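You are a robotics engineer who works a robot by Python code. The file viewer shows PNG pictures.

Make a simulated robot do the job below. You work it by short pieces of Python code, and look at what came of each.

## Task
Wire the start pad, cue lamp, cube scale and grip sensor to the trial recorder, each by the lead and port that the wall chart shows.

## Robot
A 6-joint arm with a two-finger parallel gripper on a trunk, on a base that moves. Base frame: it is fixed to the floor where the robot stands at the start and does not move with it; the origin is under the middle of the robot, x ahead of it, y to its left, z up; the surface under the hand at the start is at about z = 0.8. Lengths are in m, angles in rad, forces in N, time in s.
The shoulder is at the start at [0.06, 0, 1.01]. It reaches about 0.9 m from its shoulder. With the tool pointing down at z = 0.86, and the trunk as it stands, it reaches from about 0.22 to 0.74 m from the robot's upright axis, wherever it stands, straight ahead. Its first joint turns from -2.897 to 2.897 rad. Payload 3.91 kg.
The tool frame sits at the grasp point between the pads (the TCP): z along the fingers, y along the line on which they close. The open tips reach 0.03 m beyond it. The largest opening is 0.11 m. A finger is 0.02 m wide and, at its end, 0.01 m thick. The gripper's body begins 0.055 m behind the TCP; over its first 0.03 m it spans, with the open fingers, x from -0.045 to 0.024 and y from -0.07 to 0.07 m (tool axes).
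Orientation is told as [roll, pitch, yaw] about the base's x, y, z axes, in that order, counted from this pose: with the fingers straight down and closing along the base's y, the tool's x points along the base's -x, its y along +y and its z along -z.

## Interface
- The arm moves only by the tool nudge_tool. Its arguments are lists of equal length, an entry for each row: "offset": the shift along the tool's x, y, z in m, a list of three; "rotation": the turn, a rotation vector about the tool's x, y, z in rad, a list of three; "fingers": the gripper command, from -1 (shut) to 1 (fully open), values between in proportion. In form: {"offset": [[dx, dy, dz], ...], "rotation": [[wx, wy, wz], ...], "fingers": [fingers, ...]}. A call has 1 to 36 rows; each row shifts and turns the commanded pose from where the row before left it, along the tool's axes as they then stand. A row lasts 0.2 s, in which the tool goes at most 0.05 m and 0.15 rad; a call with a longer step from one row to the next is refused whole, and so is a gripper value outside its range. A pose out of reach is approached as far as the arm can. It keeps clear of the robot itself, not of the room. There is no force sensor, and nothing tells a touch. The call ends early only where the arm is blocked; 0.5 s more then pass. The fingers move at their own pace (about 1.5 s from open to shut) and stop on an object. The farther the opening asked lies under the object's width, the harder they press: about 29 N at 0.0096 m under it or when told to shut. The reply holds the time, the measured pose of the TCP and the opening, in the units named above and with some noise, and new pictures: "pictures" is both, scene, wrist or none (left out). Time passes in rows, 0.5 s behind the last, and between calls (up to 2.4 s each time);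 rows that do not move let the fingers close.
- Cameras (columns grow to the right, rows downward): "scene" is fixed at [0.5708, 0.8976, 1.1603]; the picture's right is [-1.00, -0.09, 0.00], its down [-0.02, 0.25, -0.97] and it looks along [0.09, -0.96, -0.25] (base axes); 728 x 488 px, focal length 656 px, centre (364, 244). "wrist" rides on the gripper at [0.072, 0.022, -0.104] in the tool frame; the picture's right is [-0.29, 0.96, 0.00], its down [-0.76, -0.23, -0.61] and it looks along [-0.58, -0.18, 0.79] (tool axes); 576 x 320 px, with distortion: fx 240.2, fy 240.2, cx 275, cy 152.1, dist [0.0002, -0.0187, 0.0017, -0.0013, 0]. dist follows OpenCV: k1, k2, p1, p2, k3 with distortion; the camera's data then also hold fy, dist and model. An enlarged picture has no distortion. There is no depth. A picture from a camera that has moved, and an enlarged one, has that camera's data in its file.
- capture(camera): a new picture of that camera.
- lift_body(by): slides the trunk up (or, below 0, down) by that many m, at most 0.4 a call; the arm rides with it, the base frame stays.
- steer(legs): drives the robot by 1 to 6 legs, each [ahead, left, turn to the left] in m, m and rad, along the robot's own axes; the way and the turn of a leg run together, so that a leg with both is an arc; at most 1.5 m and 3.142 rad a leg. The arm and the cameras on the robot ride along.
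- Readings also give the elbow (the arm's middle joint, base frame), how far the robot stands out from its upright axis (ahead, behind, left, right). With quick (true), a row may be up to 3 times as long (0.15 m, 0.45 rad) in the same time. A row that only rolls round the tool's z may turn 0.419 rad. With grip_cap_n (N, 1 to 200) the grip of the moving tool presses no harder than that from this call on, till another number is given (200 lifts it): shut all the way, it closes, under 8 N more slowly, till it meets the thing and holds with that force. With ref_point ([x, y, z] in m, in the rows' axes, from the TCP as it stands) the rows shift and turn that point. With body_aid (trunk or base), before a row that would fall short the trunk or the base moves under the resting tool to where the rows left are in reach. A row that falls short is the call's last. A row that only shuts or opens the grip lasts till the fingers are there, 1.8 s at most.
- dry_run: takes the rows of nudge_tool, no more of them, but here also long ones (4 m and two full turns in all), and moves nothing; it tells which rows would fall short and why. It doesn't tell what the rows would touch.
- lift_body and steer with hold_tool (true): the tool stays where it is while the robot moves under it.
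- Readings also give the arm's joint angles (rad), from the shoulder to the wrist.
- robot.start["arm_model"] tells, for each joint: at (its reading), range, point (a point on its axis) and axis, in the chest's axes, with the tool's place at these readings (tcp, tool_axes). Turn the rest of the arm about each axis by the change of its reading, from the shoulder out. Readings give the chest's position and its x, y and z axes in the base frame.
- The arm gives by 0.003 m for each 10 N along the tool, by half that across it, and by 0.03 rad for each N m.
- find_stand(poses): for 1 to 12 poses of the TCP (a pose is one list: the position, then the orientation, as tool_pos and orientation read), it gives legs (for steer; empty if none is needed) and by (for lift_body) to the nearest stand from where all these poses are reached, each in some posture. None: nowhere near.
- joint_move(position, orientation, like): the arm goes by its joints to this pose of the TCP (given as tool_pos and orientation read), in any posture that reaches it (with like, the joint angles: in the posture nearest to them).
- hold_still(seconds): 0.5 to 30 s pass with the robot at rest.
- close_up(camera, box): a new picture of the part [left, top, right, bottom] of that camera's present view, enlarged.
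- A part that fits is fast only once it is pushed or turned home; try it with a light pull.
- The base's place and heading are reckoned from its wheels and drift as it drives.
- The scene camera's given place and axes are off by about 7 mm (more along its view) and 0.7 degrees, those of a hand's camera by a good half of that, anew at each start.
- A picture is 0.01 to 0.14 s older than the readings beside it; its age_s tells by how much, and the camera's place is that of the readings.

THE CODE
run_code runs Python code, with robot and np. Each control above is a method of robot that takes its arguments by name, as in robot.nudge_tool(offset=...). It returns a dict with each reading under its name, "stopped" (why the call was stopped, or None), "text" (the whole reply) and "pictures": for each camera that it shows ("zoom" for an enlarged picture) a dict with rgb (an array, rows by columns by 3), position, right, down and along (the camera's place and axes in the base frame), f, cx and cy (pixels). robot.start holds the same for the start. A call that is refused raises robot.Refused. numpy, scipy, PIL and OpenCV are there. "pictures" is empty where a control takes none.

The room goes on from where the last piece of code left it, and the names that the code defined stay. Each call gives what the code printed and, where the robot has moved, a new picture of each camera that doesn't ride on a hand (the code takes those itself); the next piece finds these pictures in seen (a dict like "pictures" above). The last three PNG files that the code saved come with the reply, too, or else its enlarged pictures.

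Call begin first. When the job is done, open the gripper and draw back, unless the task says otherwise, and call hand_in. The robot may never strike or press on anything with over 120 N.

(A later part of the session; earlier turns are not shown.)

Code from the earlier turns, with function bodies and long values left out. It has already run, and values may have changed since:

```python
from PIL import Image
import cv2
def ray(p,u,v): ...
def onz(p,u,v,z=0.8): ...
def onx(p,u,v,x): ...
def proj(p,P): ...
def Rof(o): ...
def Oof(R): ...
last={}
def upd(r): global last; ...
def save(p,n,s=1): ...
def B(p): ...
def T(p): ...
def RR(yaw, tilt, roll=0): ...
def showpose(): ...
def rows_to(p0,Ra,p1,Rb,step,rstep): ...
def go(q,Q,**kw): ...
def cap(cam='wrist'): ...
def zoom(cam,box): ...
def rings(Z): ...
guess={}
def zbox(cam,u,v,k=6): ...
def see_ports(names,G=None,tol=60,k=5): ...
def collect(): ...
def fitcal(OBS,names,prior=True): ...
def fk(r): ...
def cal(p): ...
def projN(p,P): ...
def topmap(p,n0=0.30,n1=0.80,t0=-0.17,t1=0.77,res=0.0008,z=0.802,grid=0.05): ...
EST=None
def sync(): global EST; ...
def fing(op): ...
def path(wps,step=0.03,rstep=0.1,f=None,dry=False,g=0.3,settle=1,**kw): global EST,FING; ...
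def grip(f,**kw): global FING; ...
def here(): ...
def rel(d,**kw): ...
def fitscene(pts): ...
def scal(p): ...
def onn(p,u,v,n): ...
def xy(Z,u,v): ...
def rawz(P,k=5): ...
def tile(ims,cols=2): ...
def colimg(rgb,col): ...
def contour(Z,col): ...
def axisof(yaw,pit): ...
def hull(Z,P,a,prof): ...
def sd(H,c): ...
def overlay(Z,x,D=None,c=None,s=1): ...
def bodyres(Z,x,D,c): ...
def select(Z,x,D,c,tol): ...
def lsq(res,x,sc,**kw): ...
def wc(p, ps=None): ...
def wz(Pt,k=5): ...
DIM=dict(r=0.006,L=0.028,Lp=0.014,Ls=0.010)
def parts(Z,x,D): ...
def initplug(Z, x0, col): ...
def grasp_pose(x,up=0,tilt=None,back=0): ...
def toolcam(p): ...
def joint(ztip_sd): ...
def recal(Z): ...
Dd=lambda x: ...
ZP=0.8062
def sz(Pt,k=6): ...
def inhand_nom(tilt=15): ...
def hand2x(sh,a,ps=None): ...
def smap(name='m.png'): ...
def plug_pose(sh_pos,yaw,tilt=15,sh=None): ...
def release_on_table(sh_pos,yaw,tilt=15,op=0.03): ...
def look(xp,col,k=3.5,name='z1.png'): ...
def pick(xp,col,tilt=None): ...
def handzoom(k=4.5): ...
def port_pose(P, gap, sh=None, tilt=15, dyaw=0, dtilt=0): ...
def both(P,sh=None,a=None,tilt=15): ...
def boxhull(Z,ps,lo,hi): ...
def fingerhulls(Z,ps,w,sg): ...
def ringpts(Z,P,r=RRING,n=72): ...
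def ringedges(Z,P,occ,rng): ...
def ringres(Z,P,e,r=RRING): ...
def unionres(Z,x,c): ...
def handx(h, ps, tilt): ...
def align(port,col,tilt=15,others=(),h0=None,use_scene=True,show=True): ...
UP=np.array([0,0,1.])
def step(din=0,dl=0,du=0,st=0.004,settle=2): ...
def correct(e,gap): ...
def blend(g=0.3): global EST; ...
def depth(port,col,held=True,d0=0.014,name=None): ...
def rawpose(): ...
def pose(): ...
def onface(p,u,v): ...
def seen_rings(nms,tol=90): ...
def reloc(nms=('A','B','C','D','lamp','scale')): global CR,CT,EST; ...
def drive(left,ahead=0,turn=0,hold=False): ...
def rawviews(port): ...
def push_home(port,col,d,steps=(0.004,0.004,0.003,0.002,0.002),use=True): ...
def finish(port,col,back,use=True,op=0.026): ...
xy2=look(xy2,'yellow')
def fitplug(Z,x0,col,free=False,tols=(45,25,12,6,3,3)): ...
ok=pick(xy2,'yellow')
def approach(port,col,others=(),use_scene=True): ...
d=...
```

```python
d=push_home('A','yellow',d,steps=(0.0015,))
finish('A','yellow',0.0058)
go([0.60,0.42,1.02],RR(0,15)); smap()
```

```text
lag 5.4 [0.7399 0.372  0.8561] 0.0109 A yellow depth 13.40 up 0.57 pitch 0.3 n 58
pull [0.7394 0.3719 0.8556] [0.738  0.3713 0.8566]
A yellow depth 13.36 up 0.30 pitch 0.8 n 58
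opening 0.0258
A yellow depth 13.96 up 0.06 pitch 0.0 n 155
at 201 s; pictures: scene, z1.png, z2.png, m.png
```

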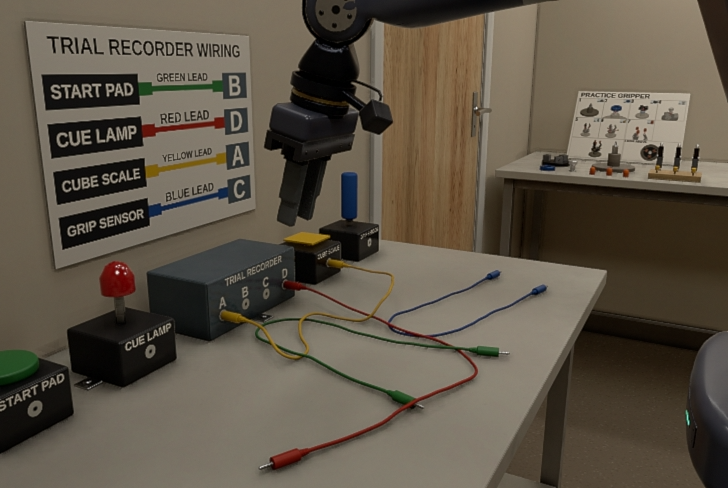

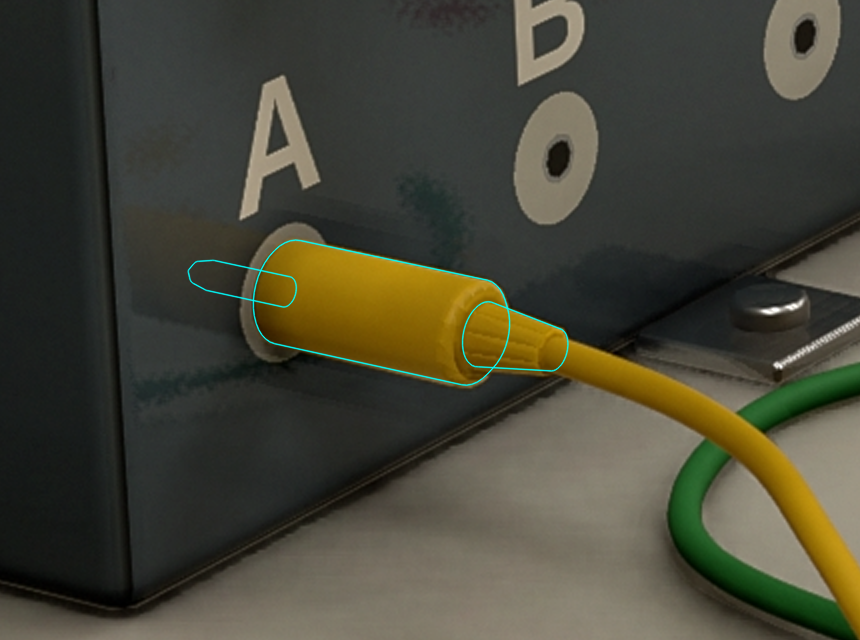

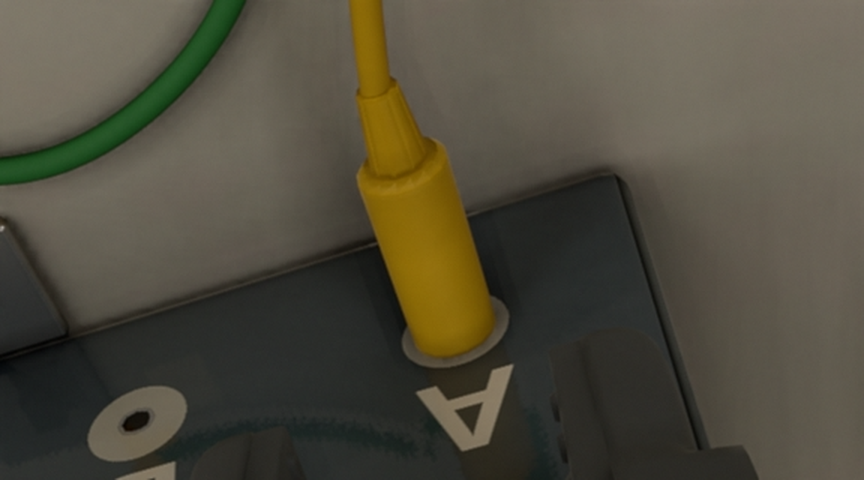

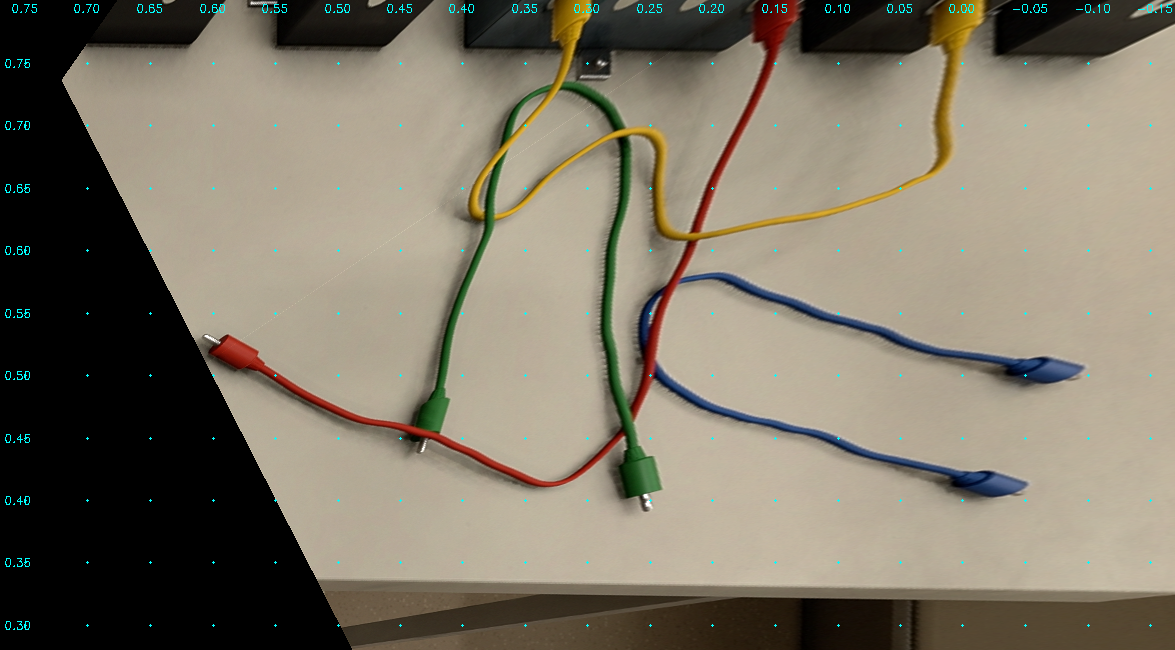

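```python
go([0.62,0.22,0.97],RR(0,15),f=1.0)
drive(0.21); reloc(('B','C','lamp','start'))
go([0.63,0.40,0.95],RR(0,15)); reloc(('B','C','lamp','start'))
xr1=np.array([0.521,0.598,ZP,np.radians(60),0])
path([grasp_pose(xr1,0.12),grasp_pose(xr1,0.035)],f=fing(0.03)); showpose()
xr1=look(xr1,'red')
```

```text
robot T [0.0011 0.439  0.    ] heading -0.23830989153113388
rings ['B', 'lamp', 'start']
reloc d [ 0.4 -1.  -0.2] rot deg [ 0.03  0.01 -0.23] res [ 0.2 -0.2 -0.3  0.1  0.1  0. ]
rings ['B', 'C', 'start']
reloc d [-0.8  0.8 -0.1] rot deg [ 0.    0.01 -0.31] res [ 0. -0. -0. -0. -0. -0.]
T pos [0.5093 0.5818 0.866 ] yaw 59.79 tilt 15.01 roll 0.06 open 0.0298 q [-0.22, 0.67, 0.0, 1.644, 0.314, 0.674, -1.07] t 210.3
plug [0.5214 0.6039 0.8062] yaw 61.2 pitch 0.0 n 152 rms 0.69 dil 0.5
plug [0.5218 0.6046 0.8058] yaw 61.6 pitch 4.2 n 151 rms 0.56 dil 0.7
at 210 s; pictures: scene, z1.png
```

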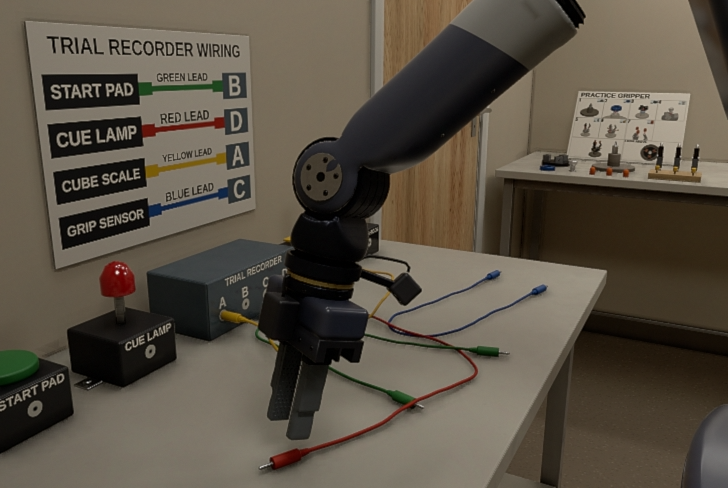

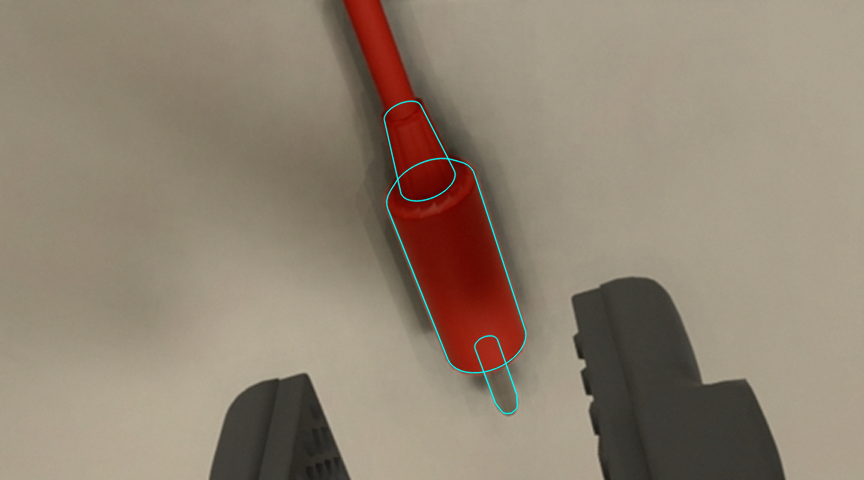

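```python
def sideview(col,name='z1.png'):
    xh=hand2x(*inhand_nom()); Zc=sz(xh[:3]-axisof(xh[3],0)*0.012); c=contour(Zc,col); y=np.zeros(3)
    def px(y): return np.r_[xh[:3]+axisof(xh[3],0)*y[0]+UP*y[1],xh[3],xh[4]+y[2]]
    for tol in (16,8,4,3):
        xp_=px(y); b,rl,pn=parts(Zc,xp_,DIM); ok=np.abs(np.minimum(sd(b,c),sd(rl,c)))<tol
        ok&=sd(hull(Zc,xp_[:3],axisof(xp_[3],xp_[4]),[(-0.037,0.0035),(-0.05,0.0045)]),c)>2
        ok&=sd(pn,c)>2
        for H in fingerhulls(Zc,EST,last['opening'],1): ok&=sd(H,c)>5
        cs=c[ok]
        y,s=lsq(lambda y:np.r_[unionres(Zc,px(y),cs),y[2]/0.05],y,[1e-3,1e-3,.02],loss='soft_l1')
    print('side: ds %.2f dh %.2f pitch in hand %.2f n %d'%(y[0]*1000,y[1]*1000,np.degrees(y[2]),len(cs)))
    Image.fromarray(overlay(Zc,px(y),s=2)[288:688,300:1160]).save(name); return y
ok=pick(xr1,'red'); print(ok)
if ok:
    path([([0.53,0.56,0.90],RR(50,15)),([0.60,0.52,0.90],RR(30,15))],step=0.015)
    ys=sideview('red')
    path([port_pose(guess['lamp']+[0,0,0.01],0.06)],step=0.012); showpose()
```

```text
plug [0.5214 0.6021 0.8062] yaw 60.7 pitch 0.0 n 166 rms 0.84 dil 0.7
T pos [0.5102 0.5842 0.8319] yaw 60.82 tilt 14.84 roll 0.06 open 0.0298 q [-0.229, 0.749, 0.0, 1.641, 0.344, 0.606, -1.117] t 212.2
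opening 0.0106
open 0.0106
True
side: ds 0.06 dh 0.17 pitch in hand -0.21 n 99
T pos [0.6648 0.5093 0.8679] yaw -0.60 tilt 15.24 roll 0.17 open 0.0106 q [-0.126, 0.92, 0.0, 1.154, -0.04, 0.801, 0.147] t 218.5
at 219 s; pictures: scene, z1.png
```

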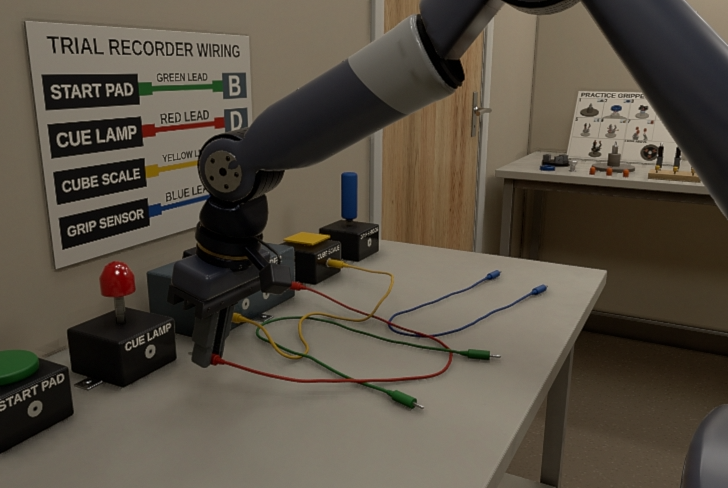

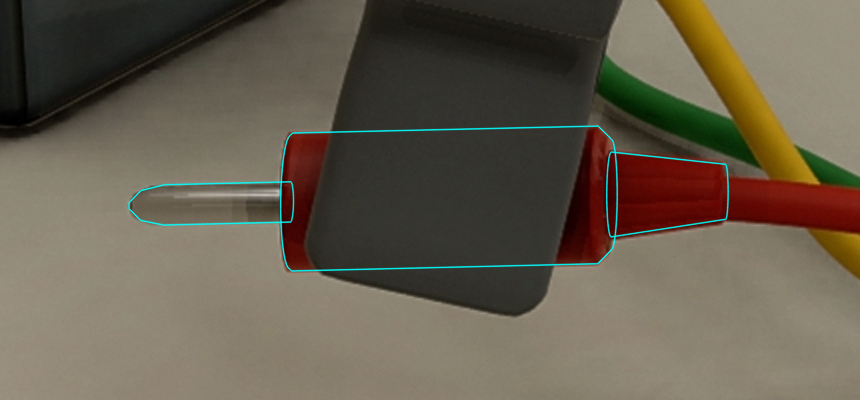

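```python
e=approach('lamp','red')
save(sz([0.77,0.507,0.90],3),'z3.png')
```

```text
T pos [0.7105 0.5076 0.8568] yaw -0.54 tilt 14.73 roll -0.11 open 0.0106 q [-0.117, 1.051, 0.0, 0.927, -0.037, 0.904, 0.133] t 219.9
tip-port mm (in,left,up) [-16.77   0.46   1.  ] yaw -0.0 pitch 0.4 | tool d [-0.8  0.4 -0. ] hand [-1.    1.03 -0.03] [ 0.4 -0.1] n 52 [33] 64
tip-port mm (in,left,up) [-4.26  0.33  0.93] yaw -0.0 pitch 0.5 | tool d [0.1 0.8 0.8] hand [-1.08  1.05 -0.05] [ 0.5 -0.1] n 52 [44] 65
tip-port mm (in,left,up) [-2.17  0.36 -0.35] yaw -0.0 pitch 0.5 | tool d [-0.2  1.1  0.4] hand [-1.14  1.12 -0.03] [ 0.5 -0.1] n 51 [46] 62
at 222 s; pictures: scene, z1.png, z2.png, z3.png
```

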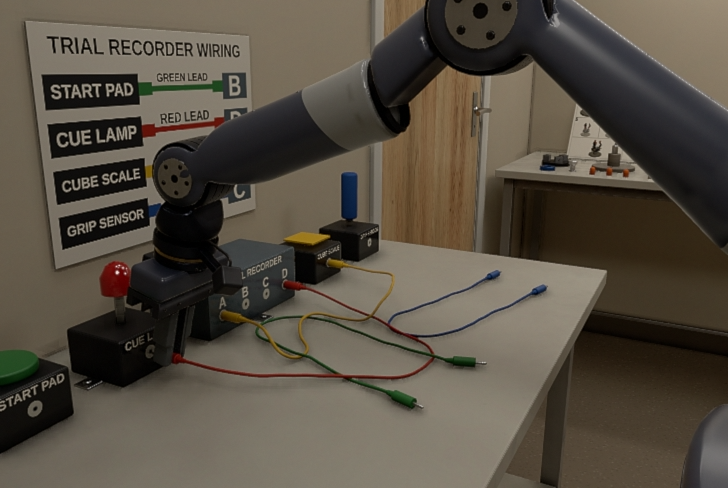

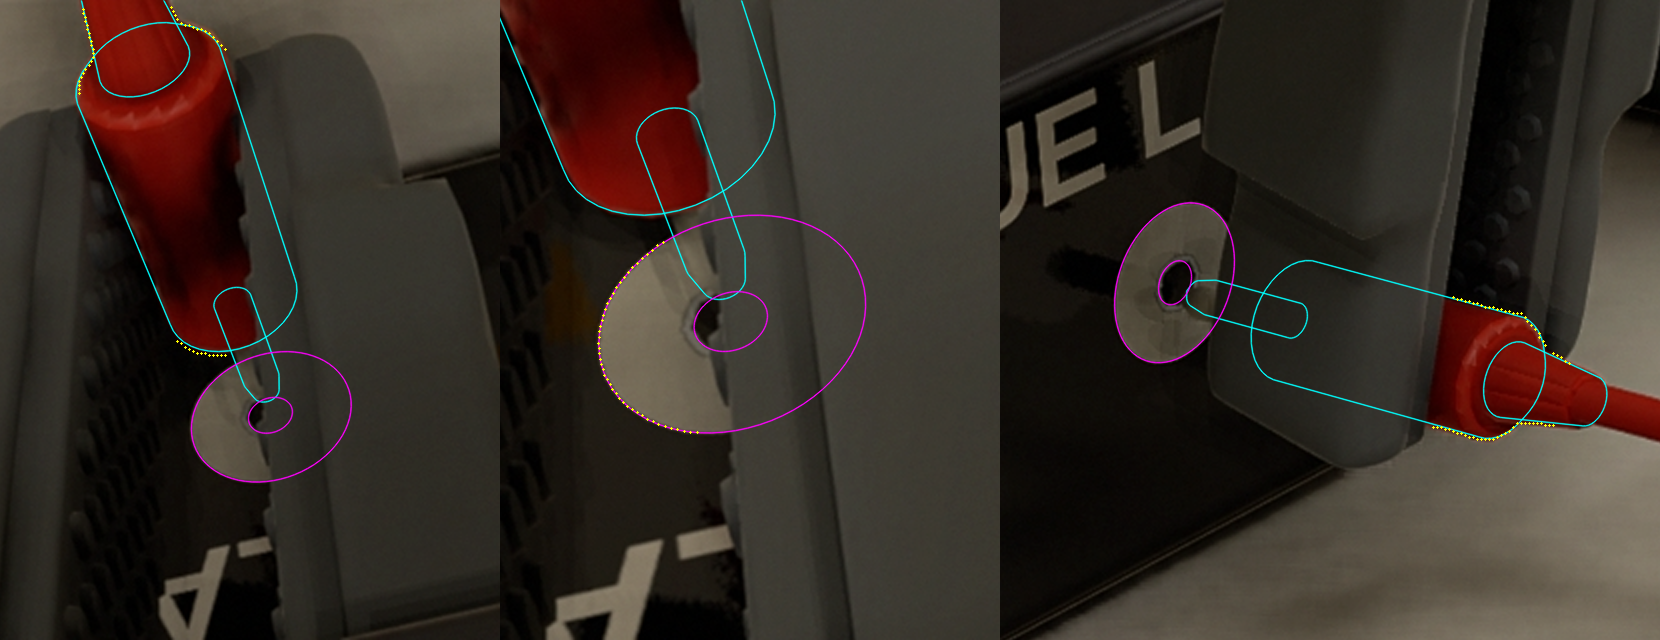

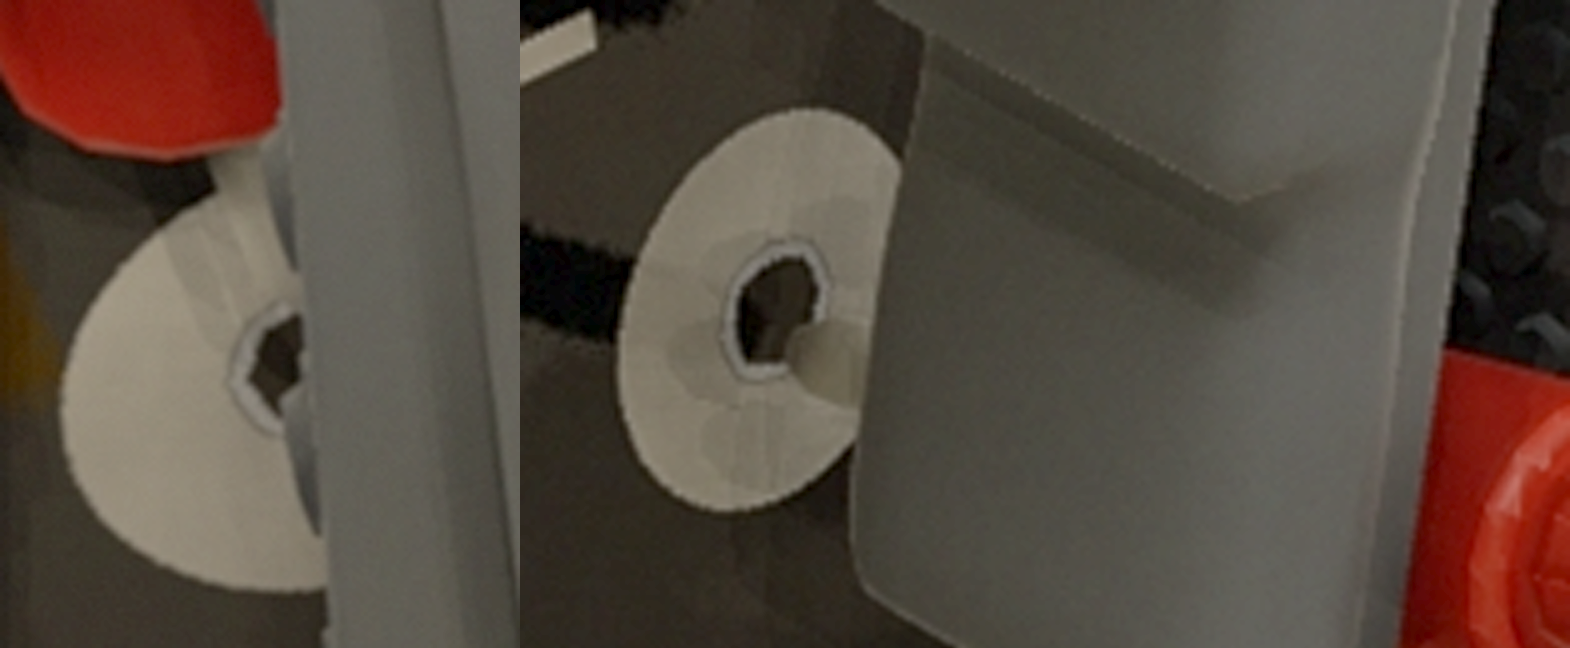

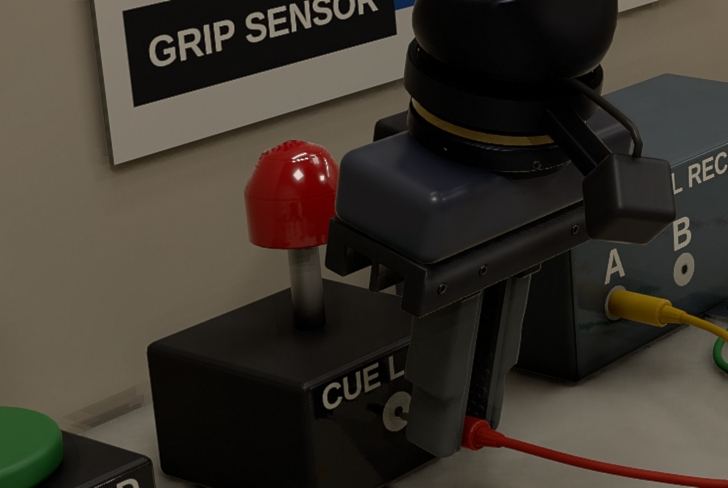

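```python
step(0.0008,-0.0004,0.0011)
e,xf=align('lamp','red',show=False); rawviews('lamp')
```

```text
tip-port mm (in,left,up) [-1.01 -0.02  0.68] yaw -0.0 pitch 0.3 | tool d [0.1 1.2 0.5] hand [-1.07  1.03 -0.04] [ 0.3 -0.1] n 51 [42] 62
at 222 s; pictures: scene, z2.png
```

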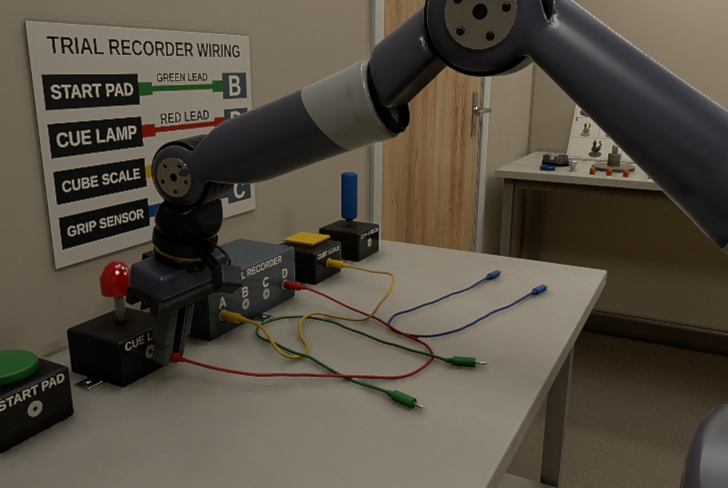

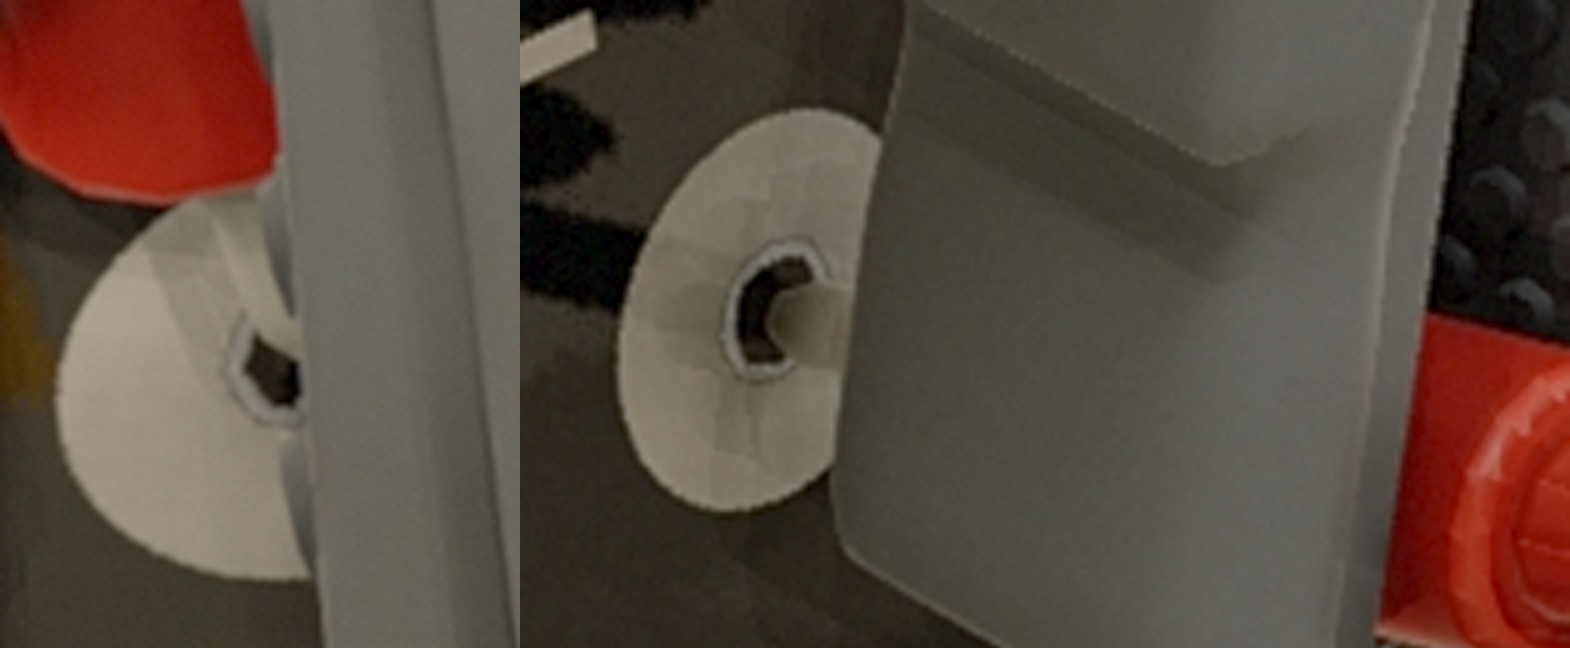

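```python
step(0.005,0,0,st=0.002); print(T(pose()[0]),here())
d=depth('lamp','red',d0=0.0035); rawviews('lamp')
if d>0.002: d=push_home('lamp','red',d)
save(sz([0.77,0.507,0.90],3),'z3.png')
```

```text
[0.73   0.5065 0.8553] [0.7305 0.506  0.8564]
lamp red depth 2.93 up 1.28 pitch 0.9 n 55
lag 1.1 [0.7334 0.5054 0.8569] 0.0106 lamp red depth 6.38 up 0.81 pitch 0.4 n 59
lag 2.7 [0.7358 0.5059 0.8564] 0.0106 lamp red depth 7.97 up 1.48 pitch 1.3 n 60
lag 3.1 [0.7384 0.5051 0.8568] 0.0106 lamp red depth 10.73 up 2.33 pitch 3.1 n 52
lag 3.4 [0.7402 0.5069 0.8568] 0.0106 lamp red depth 12.92 up 2.19 pitch 3.5 n 55
lag 5.2 [0.7403 0.5068 0.8569] 0.0106 lamp red depth 12.94 up 2.26 pitch 3.3 n 54
at 228 s; pictures: scene, z2.png, z3.png
```

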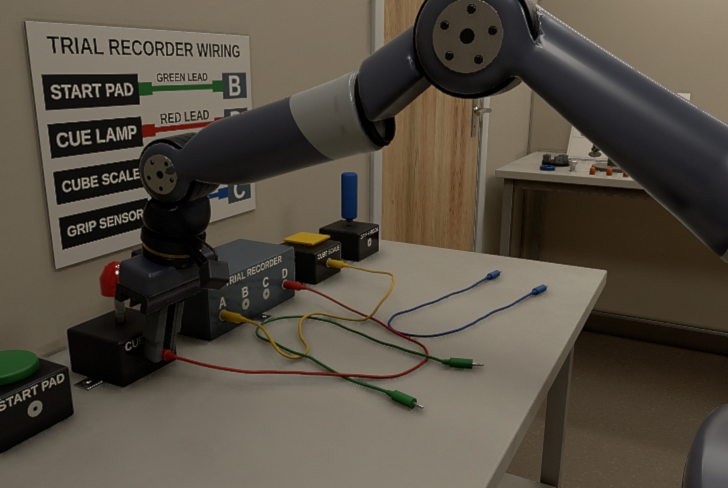

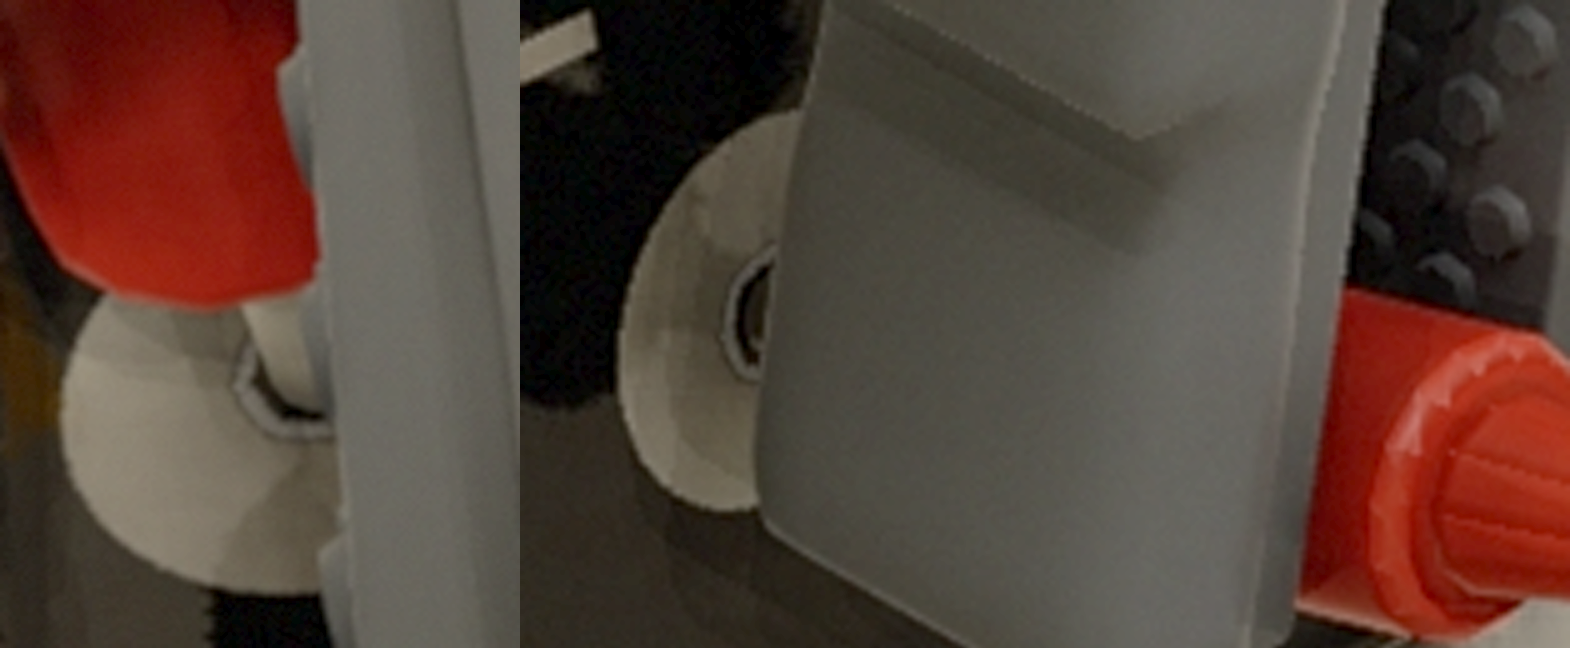

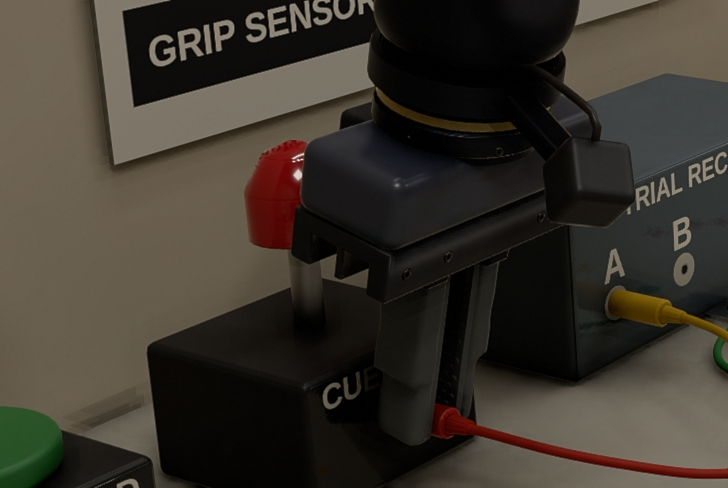

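```python
finish('lamp','red',0.0052)
go([0.60,0.42,1.05],RR(0,15)); smap()
```

```text
pull [0.7399 0.5068 0.8564] [0.7388 0.5059 0.8564]
lamp red depth 12.89 up 2.16 pitch 4.2 n 56
opening 0.0258
lamp red depth 13.77 up 0.16 pitch -0.2 n 168
at 235 s; pictures: scene, z1.png, z2.png, m.png
```

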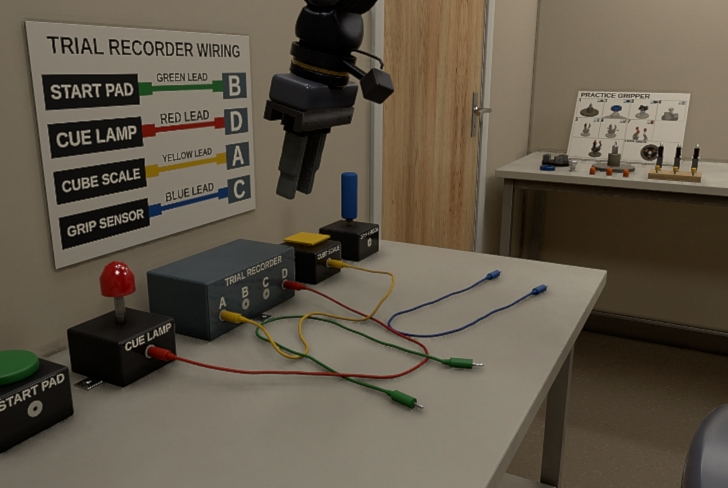

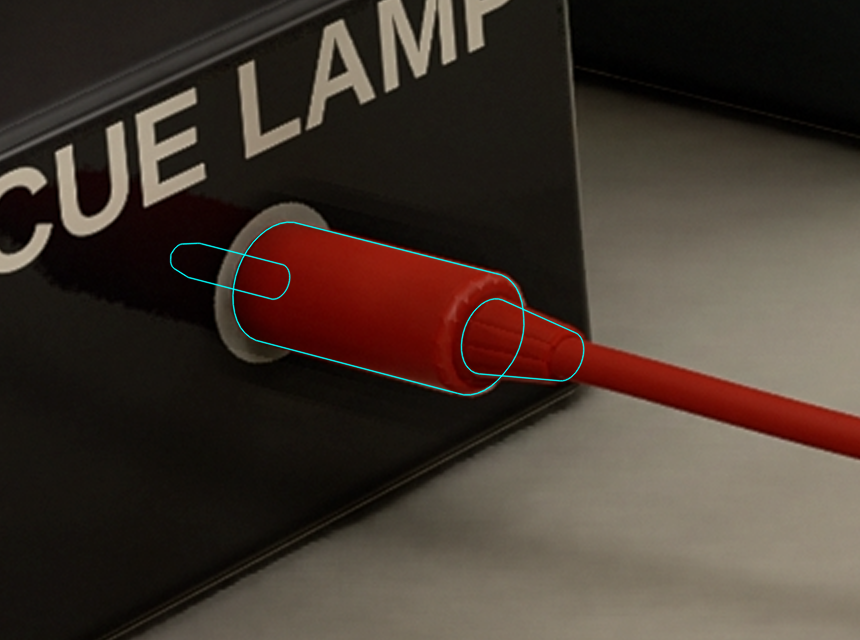

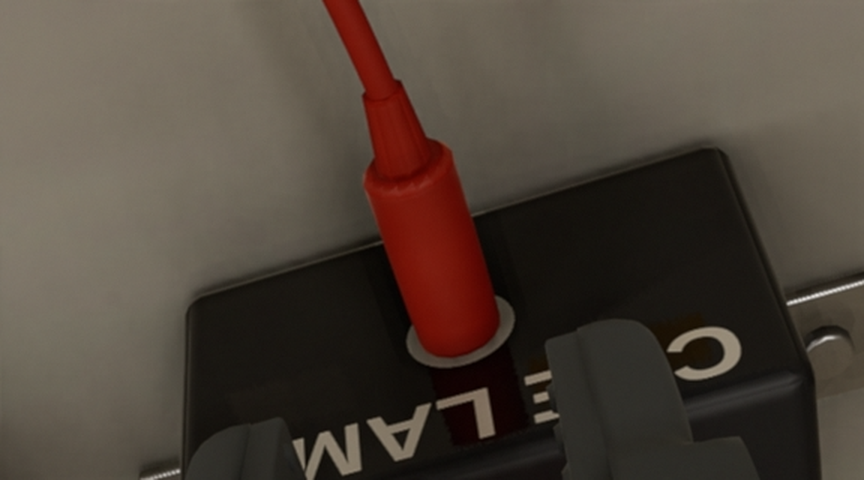

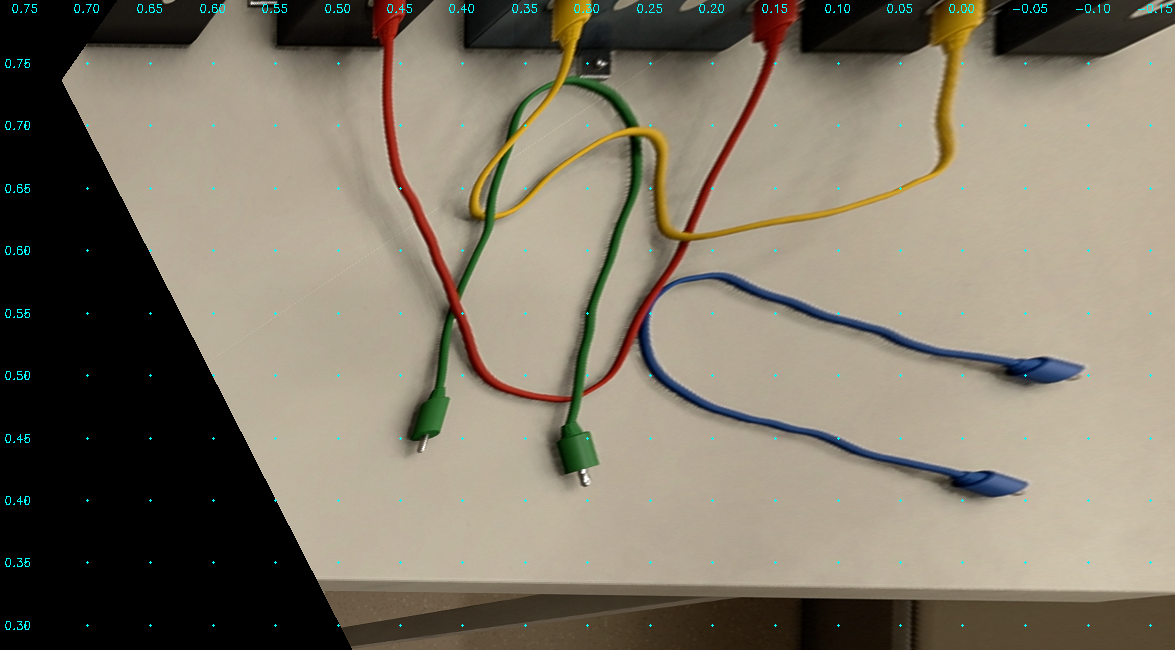

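```python
xg2=np.array([0.423,0.308,ZP,np.radians(-165),0])
wp=[([0.52,0.36,1.02],RR(-80,15)),grasp_pose(xg2,0.13),grasp_pose(xg2,0.04)]
print(path(wp,dry=True,step=0.045,rstep=0.14))
path(wp,f=fing(0.03)); showpose()
xg2=look(xg2,'green')
Image.fromarray(overlay(sz(xg2[:3]),xg2,s=1.5)).save('z2.png')
```

```text
every row is in reach
T pos [0.4419 0.3133 0.8715] yaw -164.59 tilt 15.07 roll -0.29 open 0.0301 q [0.255, 0.691, 0.0, 1.578, -0.147, 1.105, 2.686] t 242.3
plug [0.4198 0.3146 0.8062] yaw -164.0 pitch 0.0 n 148 rms 0.49 dil 0.1
plug [0.4176 0.3144 0.8038] yaw -163.3 pitch 4.3 n 149 rms 0.51 dil 0.7
at 242 s; pictures: scene, z1.png, z2.png
```

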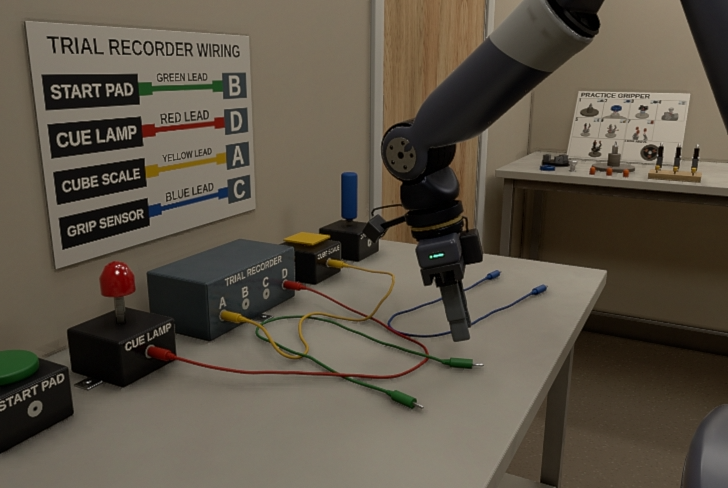

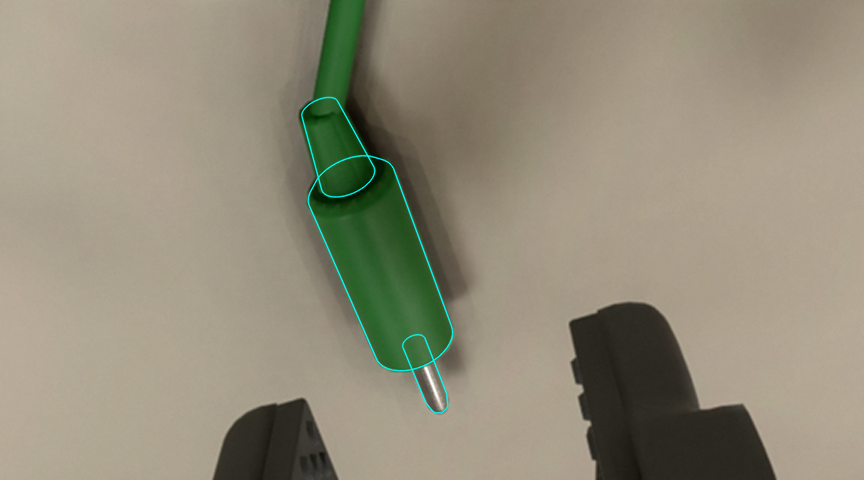

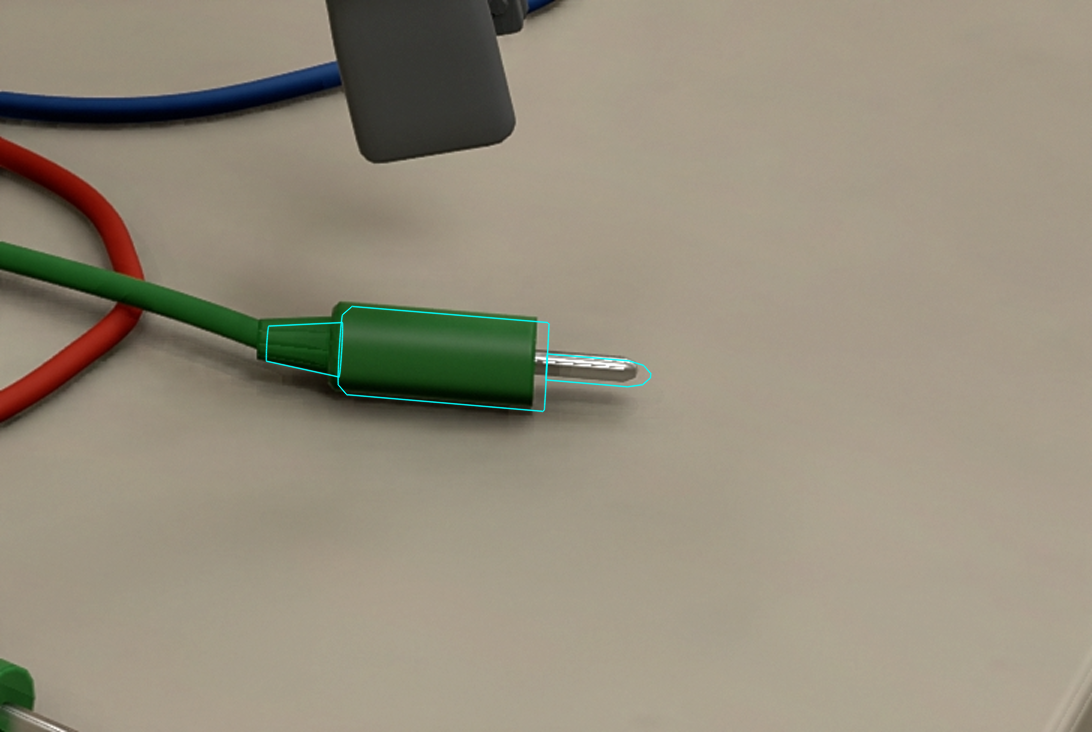

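```python
ok=pick(xg2,'green'); print(ok)
if ok:
    path([([0.46,0.30,0.90],RR(-150,15)),([0.50,0.25,0.94],RR(-95,15))],step=0.015)
    save(cap('scene'),'s1.png')
    path([([0.57,0.26,0.94],RR(-40,15)),([0.62,0.31,0.92],RR(0,15))],step=0.015); showpose()
    ys=sideview('green')
```

```text
plug [0.4202 0.3149 0.8062] yaw -163.7 pitch 0.0 n 164 rms 0.89 dil -0.3
T pos [0.4385 0.3212 0.8316] yaw -163.79 tilt 14.95 roll 0.34 open 0.0301 q [0.236, 0.761, 0.0, 1.614, -0.162, 0.997, 2.712] t 244.2
opening 0.0108
open 0.0108
True
T pos [0.6204 0.3101 0.9191] yaw -0.26 tilt 14.84 roll 0.17 open 0.0108 q [0.248, 0.773, 0.0, 1.246, 0.087, 0.871, -0.305] t 253.3
side: ds 2.29 dh 1.86 pitch in hand 2.00 n 41
at 253 s; pictures: scene, s1.png, z1.png
```

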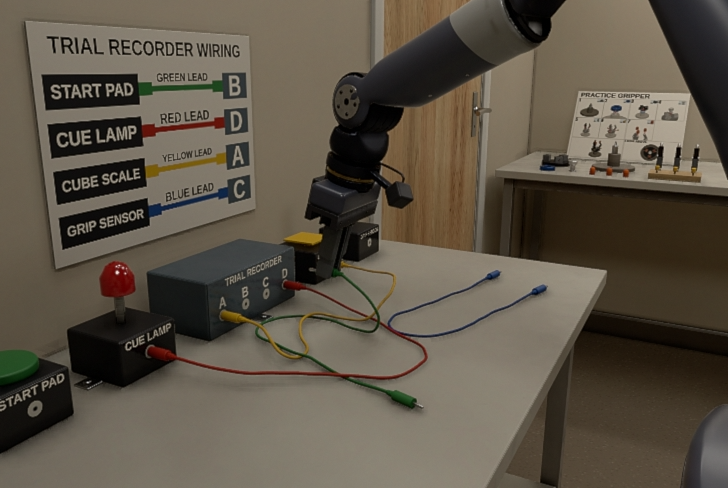

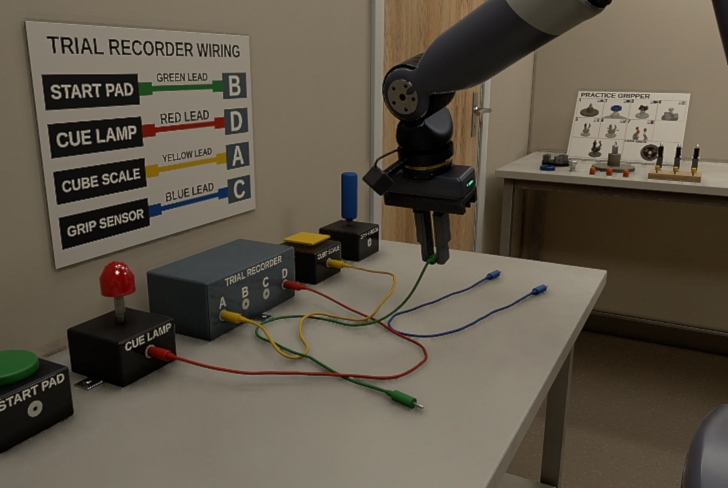

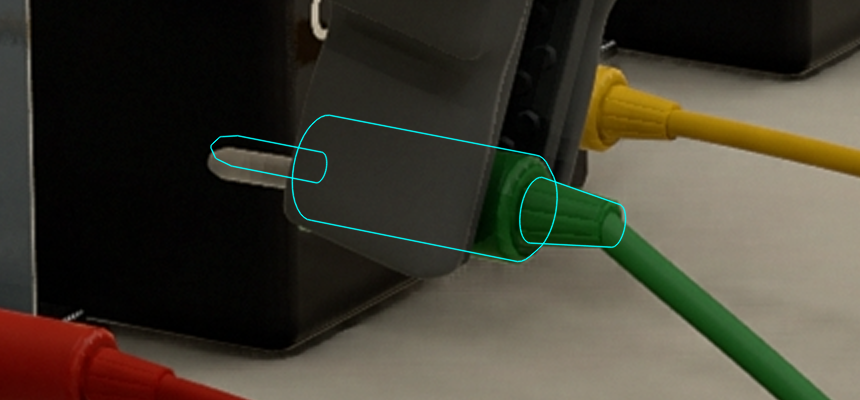

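```python
def colimg(rgb,col):
    f=cv2.GaussianBlur(rgb.astype(np.float32),(0,0),0.8); R,G,Bl=f[...,0],f[...,1],f[...,2]; s=R+G+Bl+20
    if col=='red': return (R-G)/s-0.2
    if col=='green': return (G-R)/s-0.05
    if col=='blue': return (Bl-R)/s-0.11
    if col=='yellow': return ((R+G)/2-Bl)/s-0.24
path([port_pose(guess['B']+[0,0,0.015],0.06)],step=0.012)
e=approach('B','green',others=['C'])
```

```text
T pos [0.7087 0.3215 0.8581] yaw -0.71 tilt 15.13 roll -0.23 open 0.0108 q [0.19, 1.07, 0.0, 0.888, 0.058, 0.923, -0.22] t 256.5
tip-port mm (in,left,up) [-13.5    0.11   1.5 ] yaw -0.1 pitch 0.4 | tool d [1.4 0.6 0.1] hand [-0.13  0.92 -0.05] [ 0.3 -0.1] n 50 [35, 0] 50
tip-port mm (in,left,up) [-4.74  0.44 -0.21] yaw -0.0 pitch 0.5 | tool d [ 1.8  1.1 -0.2] hand [-0.27  0.98 -0.16] [ 0.3 -0.1] n 37 [45, 50] 52
tip-port mm (in,left,up) [-1.64 -0.36  0.21] yaw -0.0 pitch 0.3 | tool d [ 2.1  0.8 -0. ] hand [-0.44  1.09 -0.24] [ 0.2 -0. ] n 31 [42, 56] 51
at 258 s; pictures: scene, z1.png, z2.png
```

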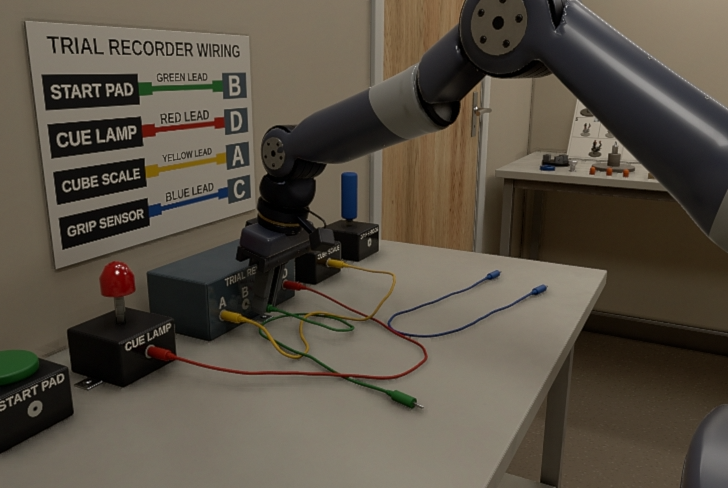

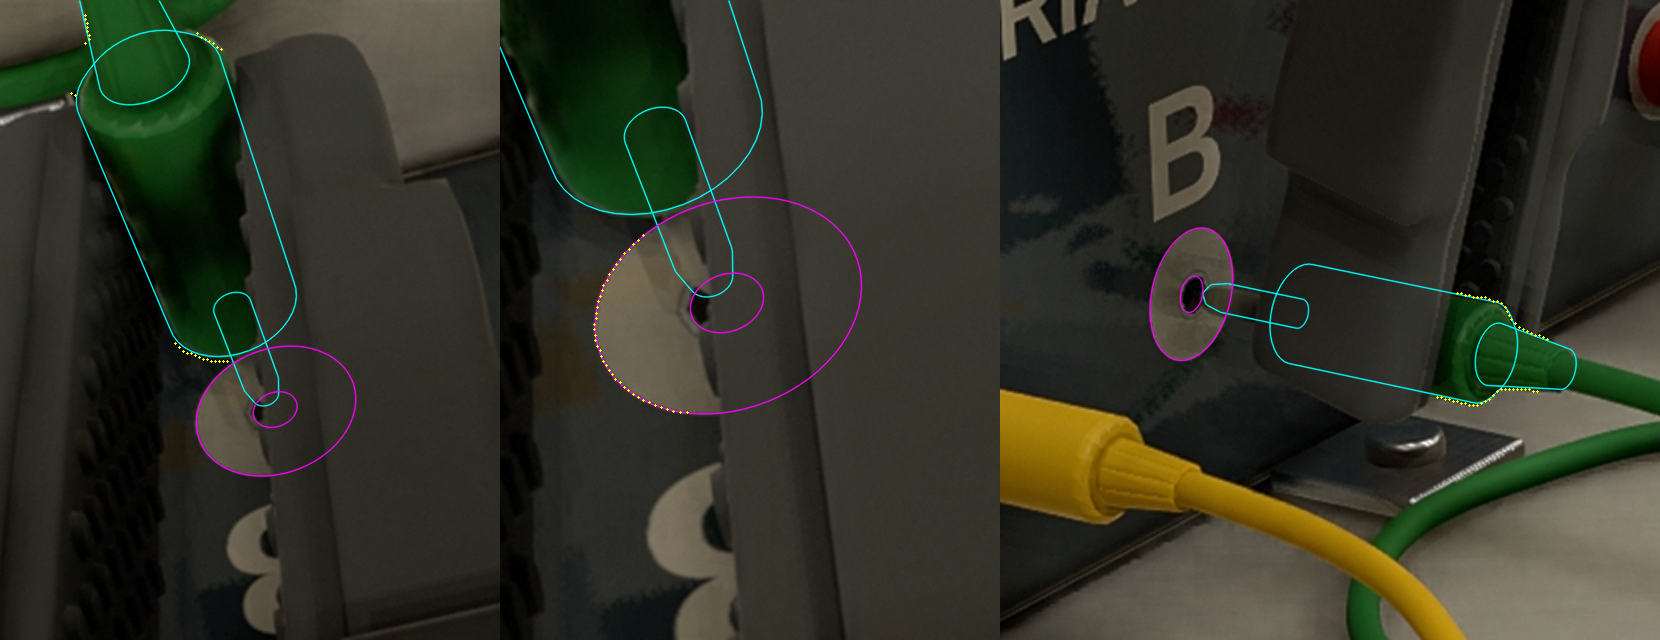

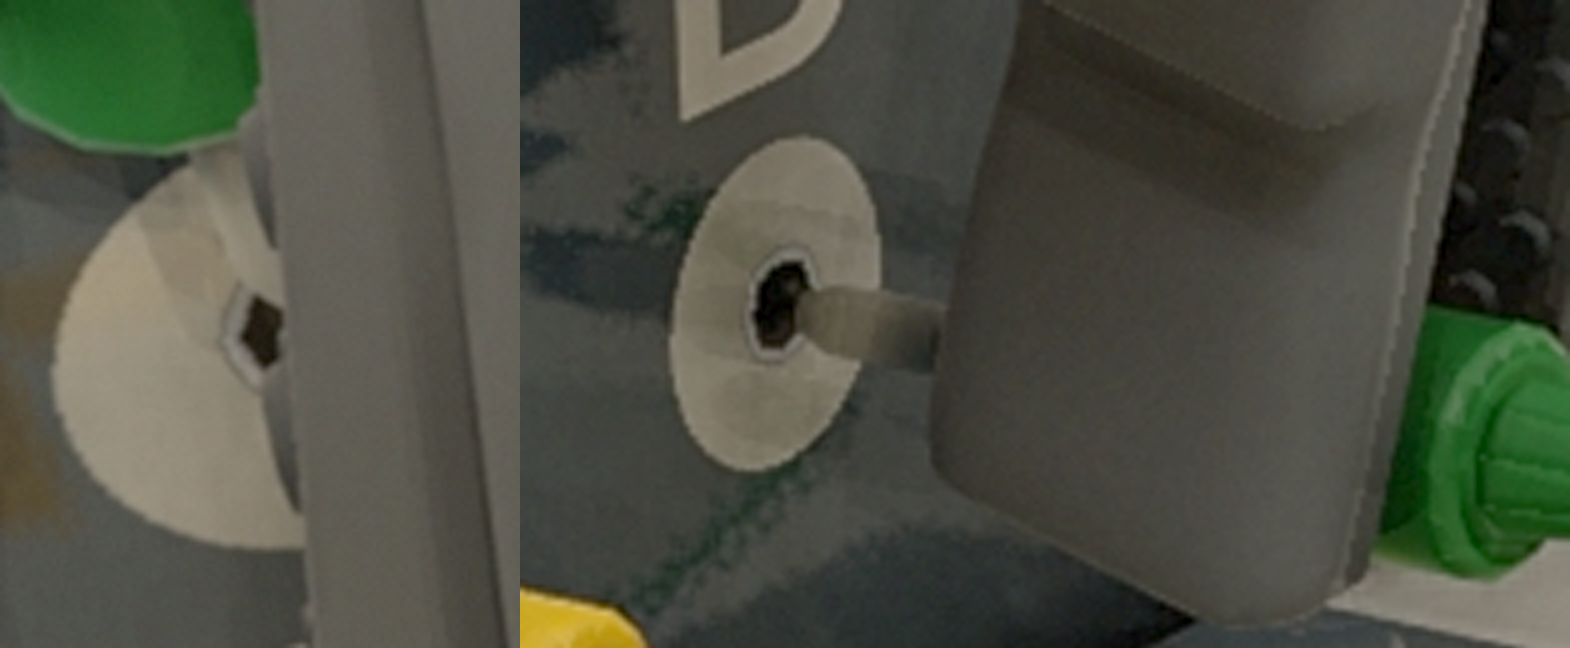

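```python
step(0.0055,0.0001,0.0002,st=0.002); print(T(pose()[0]),here())
d=depth('B','green',d0=0.0035); rawviews('B')
if d>0.002: d=push_home('B','green',d)
```

```text
[0.7253 0.3215 0.8554] [0.7252 0.3218 0.8564]
B green depth 2.81 up 0.25 pitch -0.3 n 41
lag 0.9 [0.7283 0.3219 0.8563] 0.0108 B green depth 6.12 up 0.16 pitch -0.3 n 41
lag 2.5 [0.7307 0.3208 0.8564] 0.0108 B green depth 7.96 up 0.34 pitch -0.2 n 42
lag 2.5 [0.7337 0.3221 0.8553] 0.0108 B green depth 10.68 up 0.45 pitch -0.2 n 46
lag 2.7 [0.7355 0.3211 0.8569] 0.0108 B green depth 12.56 up 0.45 pitch -0.2 n 43
lag 4.4 [0.7358 0.3212 0.857 ] 0.0107 B green depth 12.92 up 0.55 pitch -0.1 n 44
at 264 s; pictures: scene, z2.png
```

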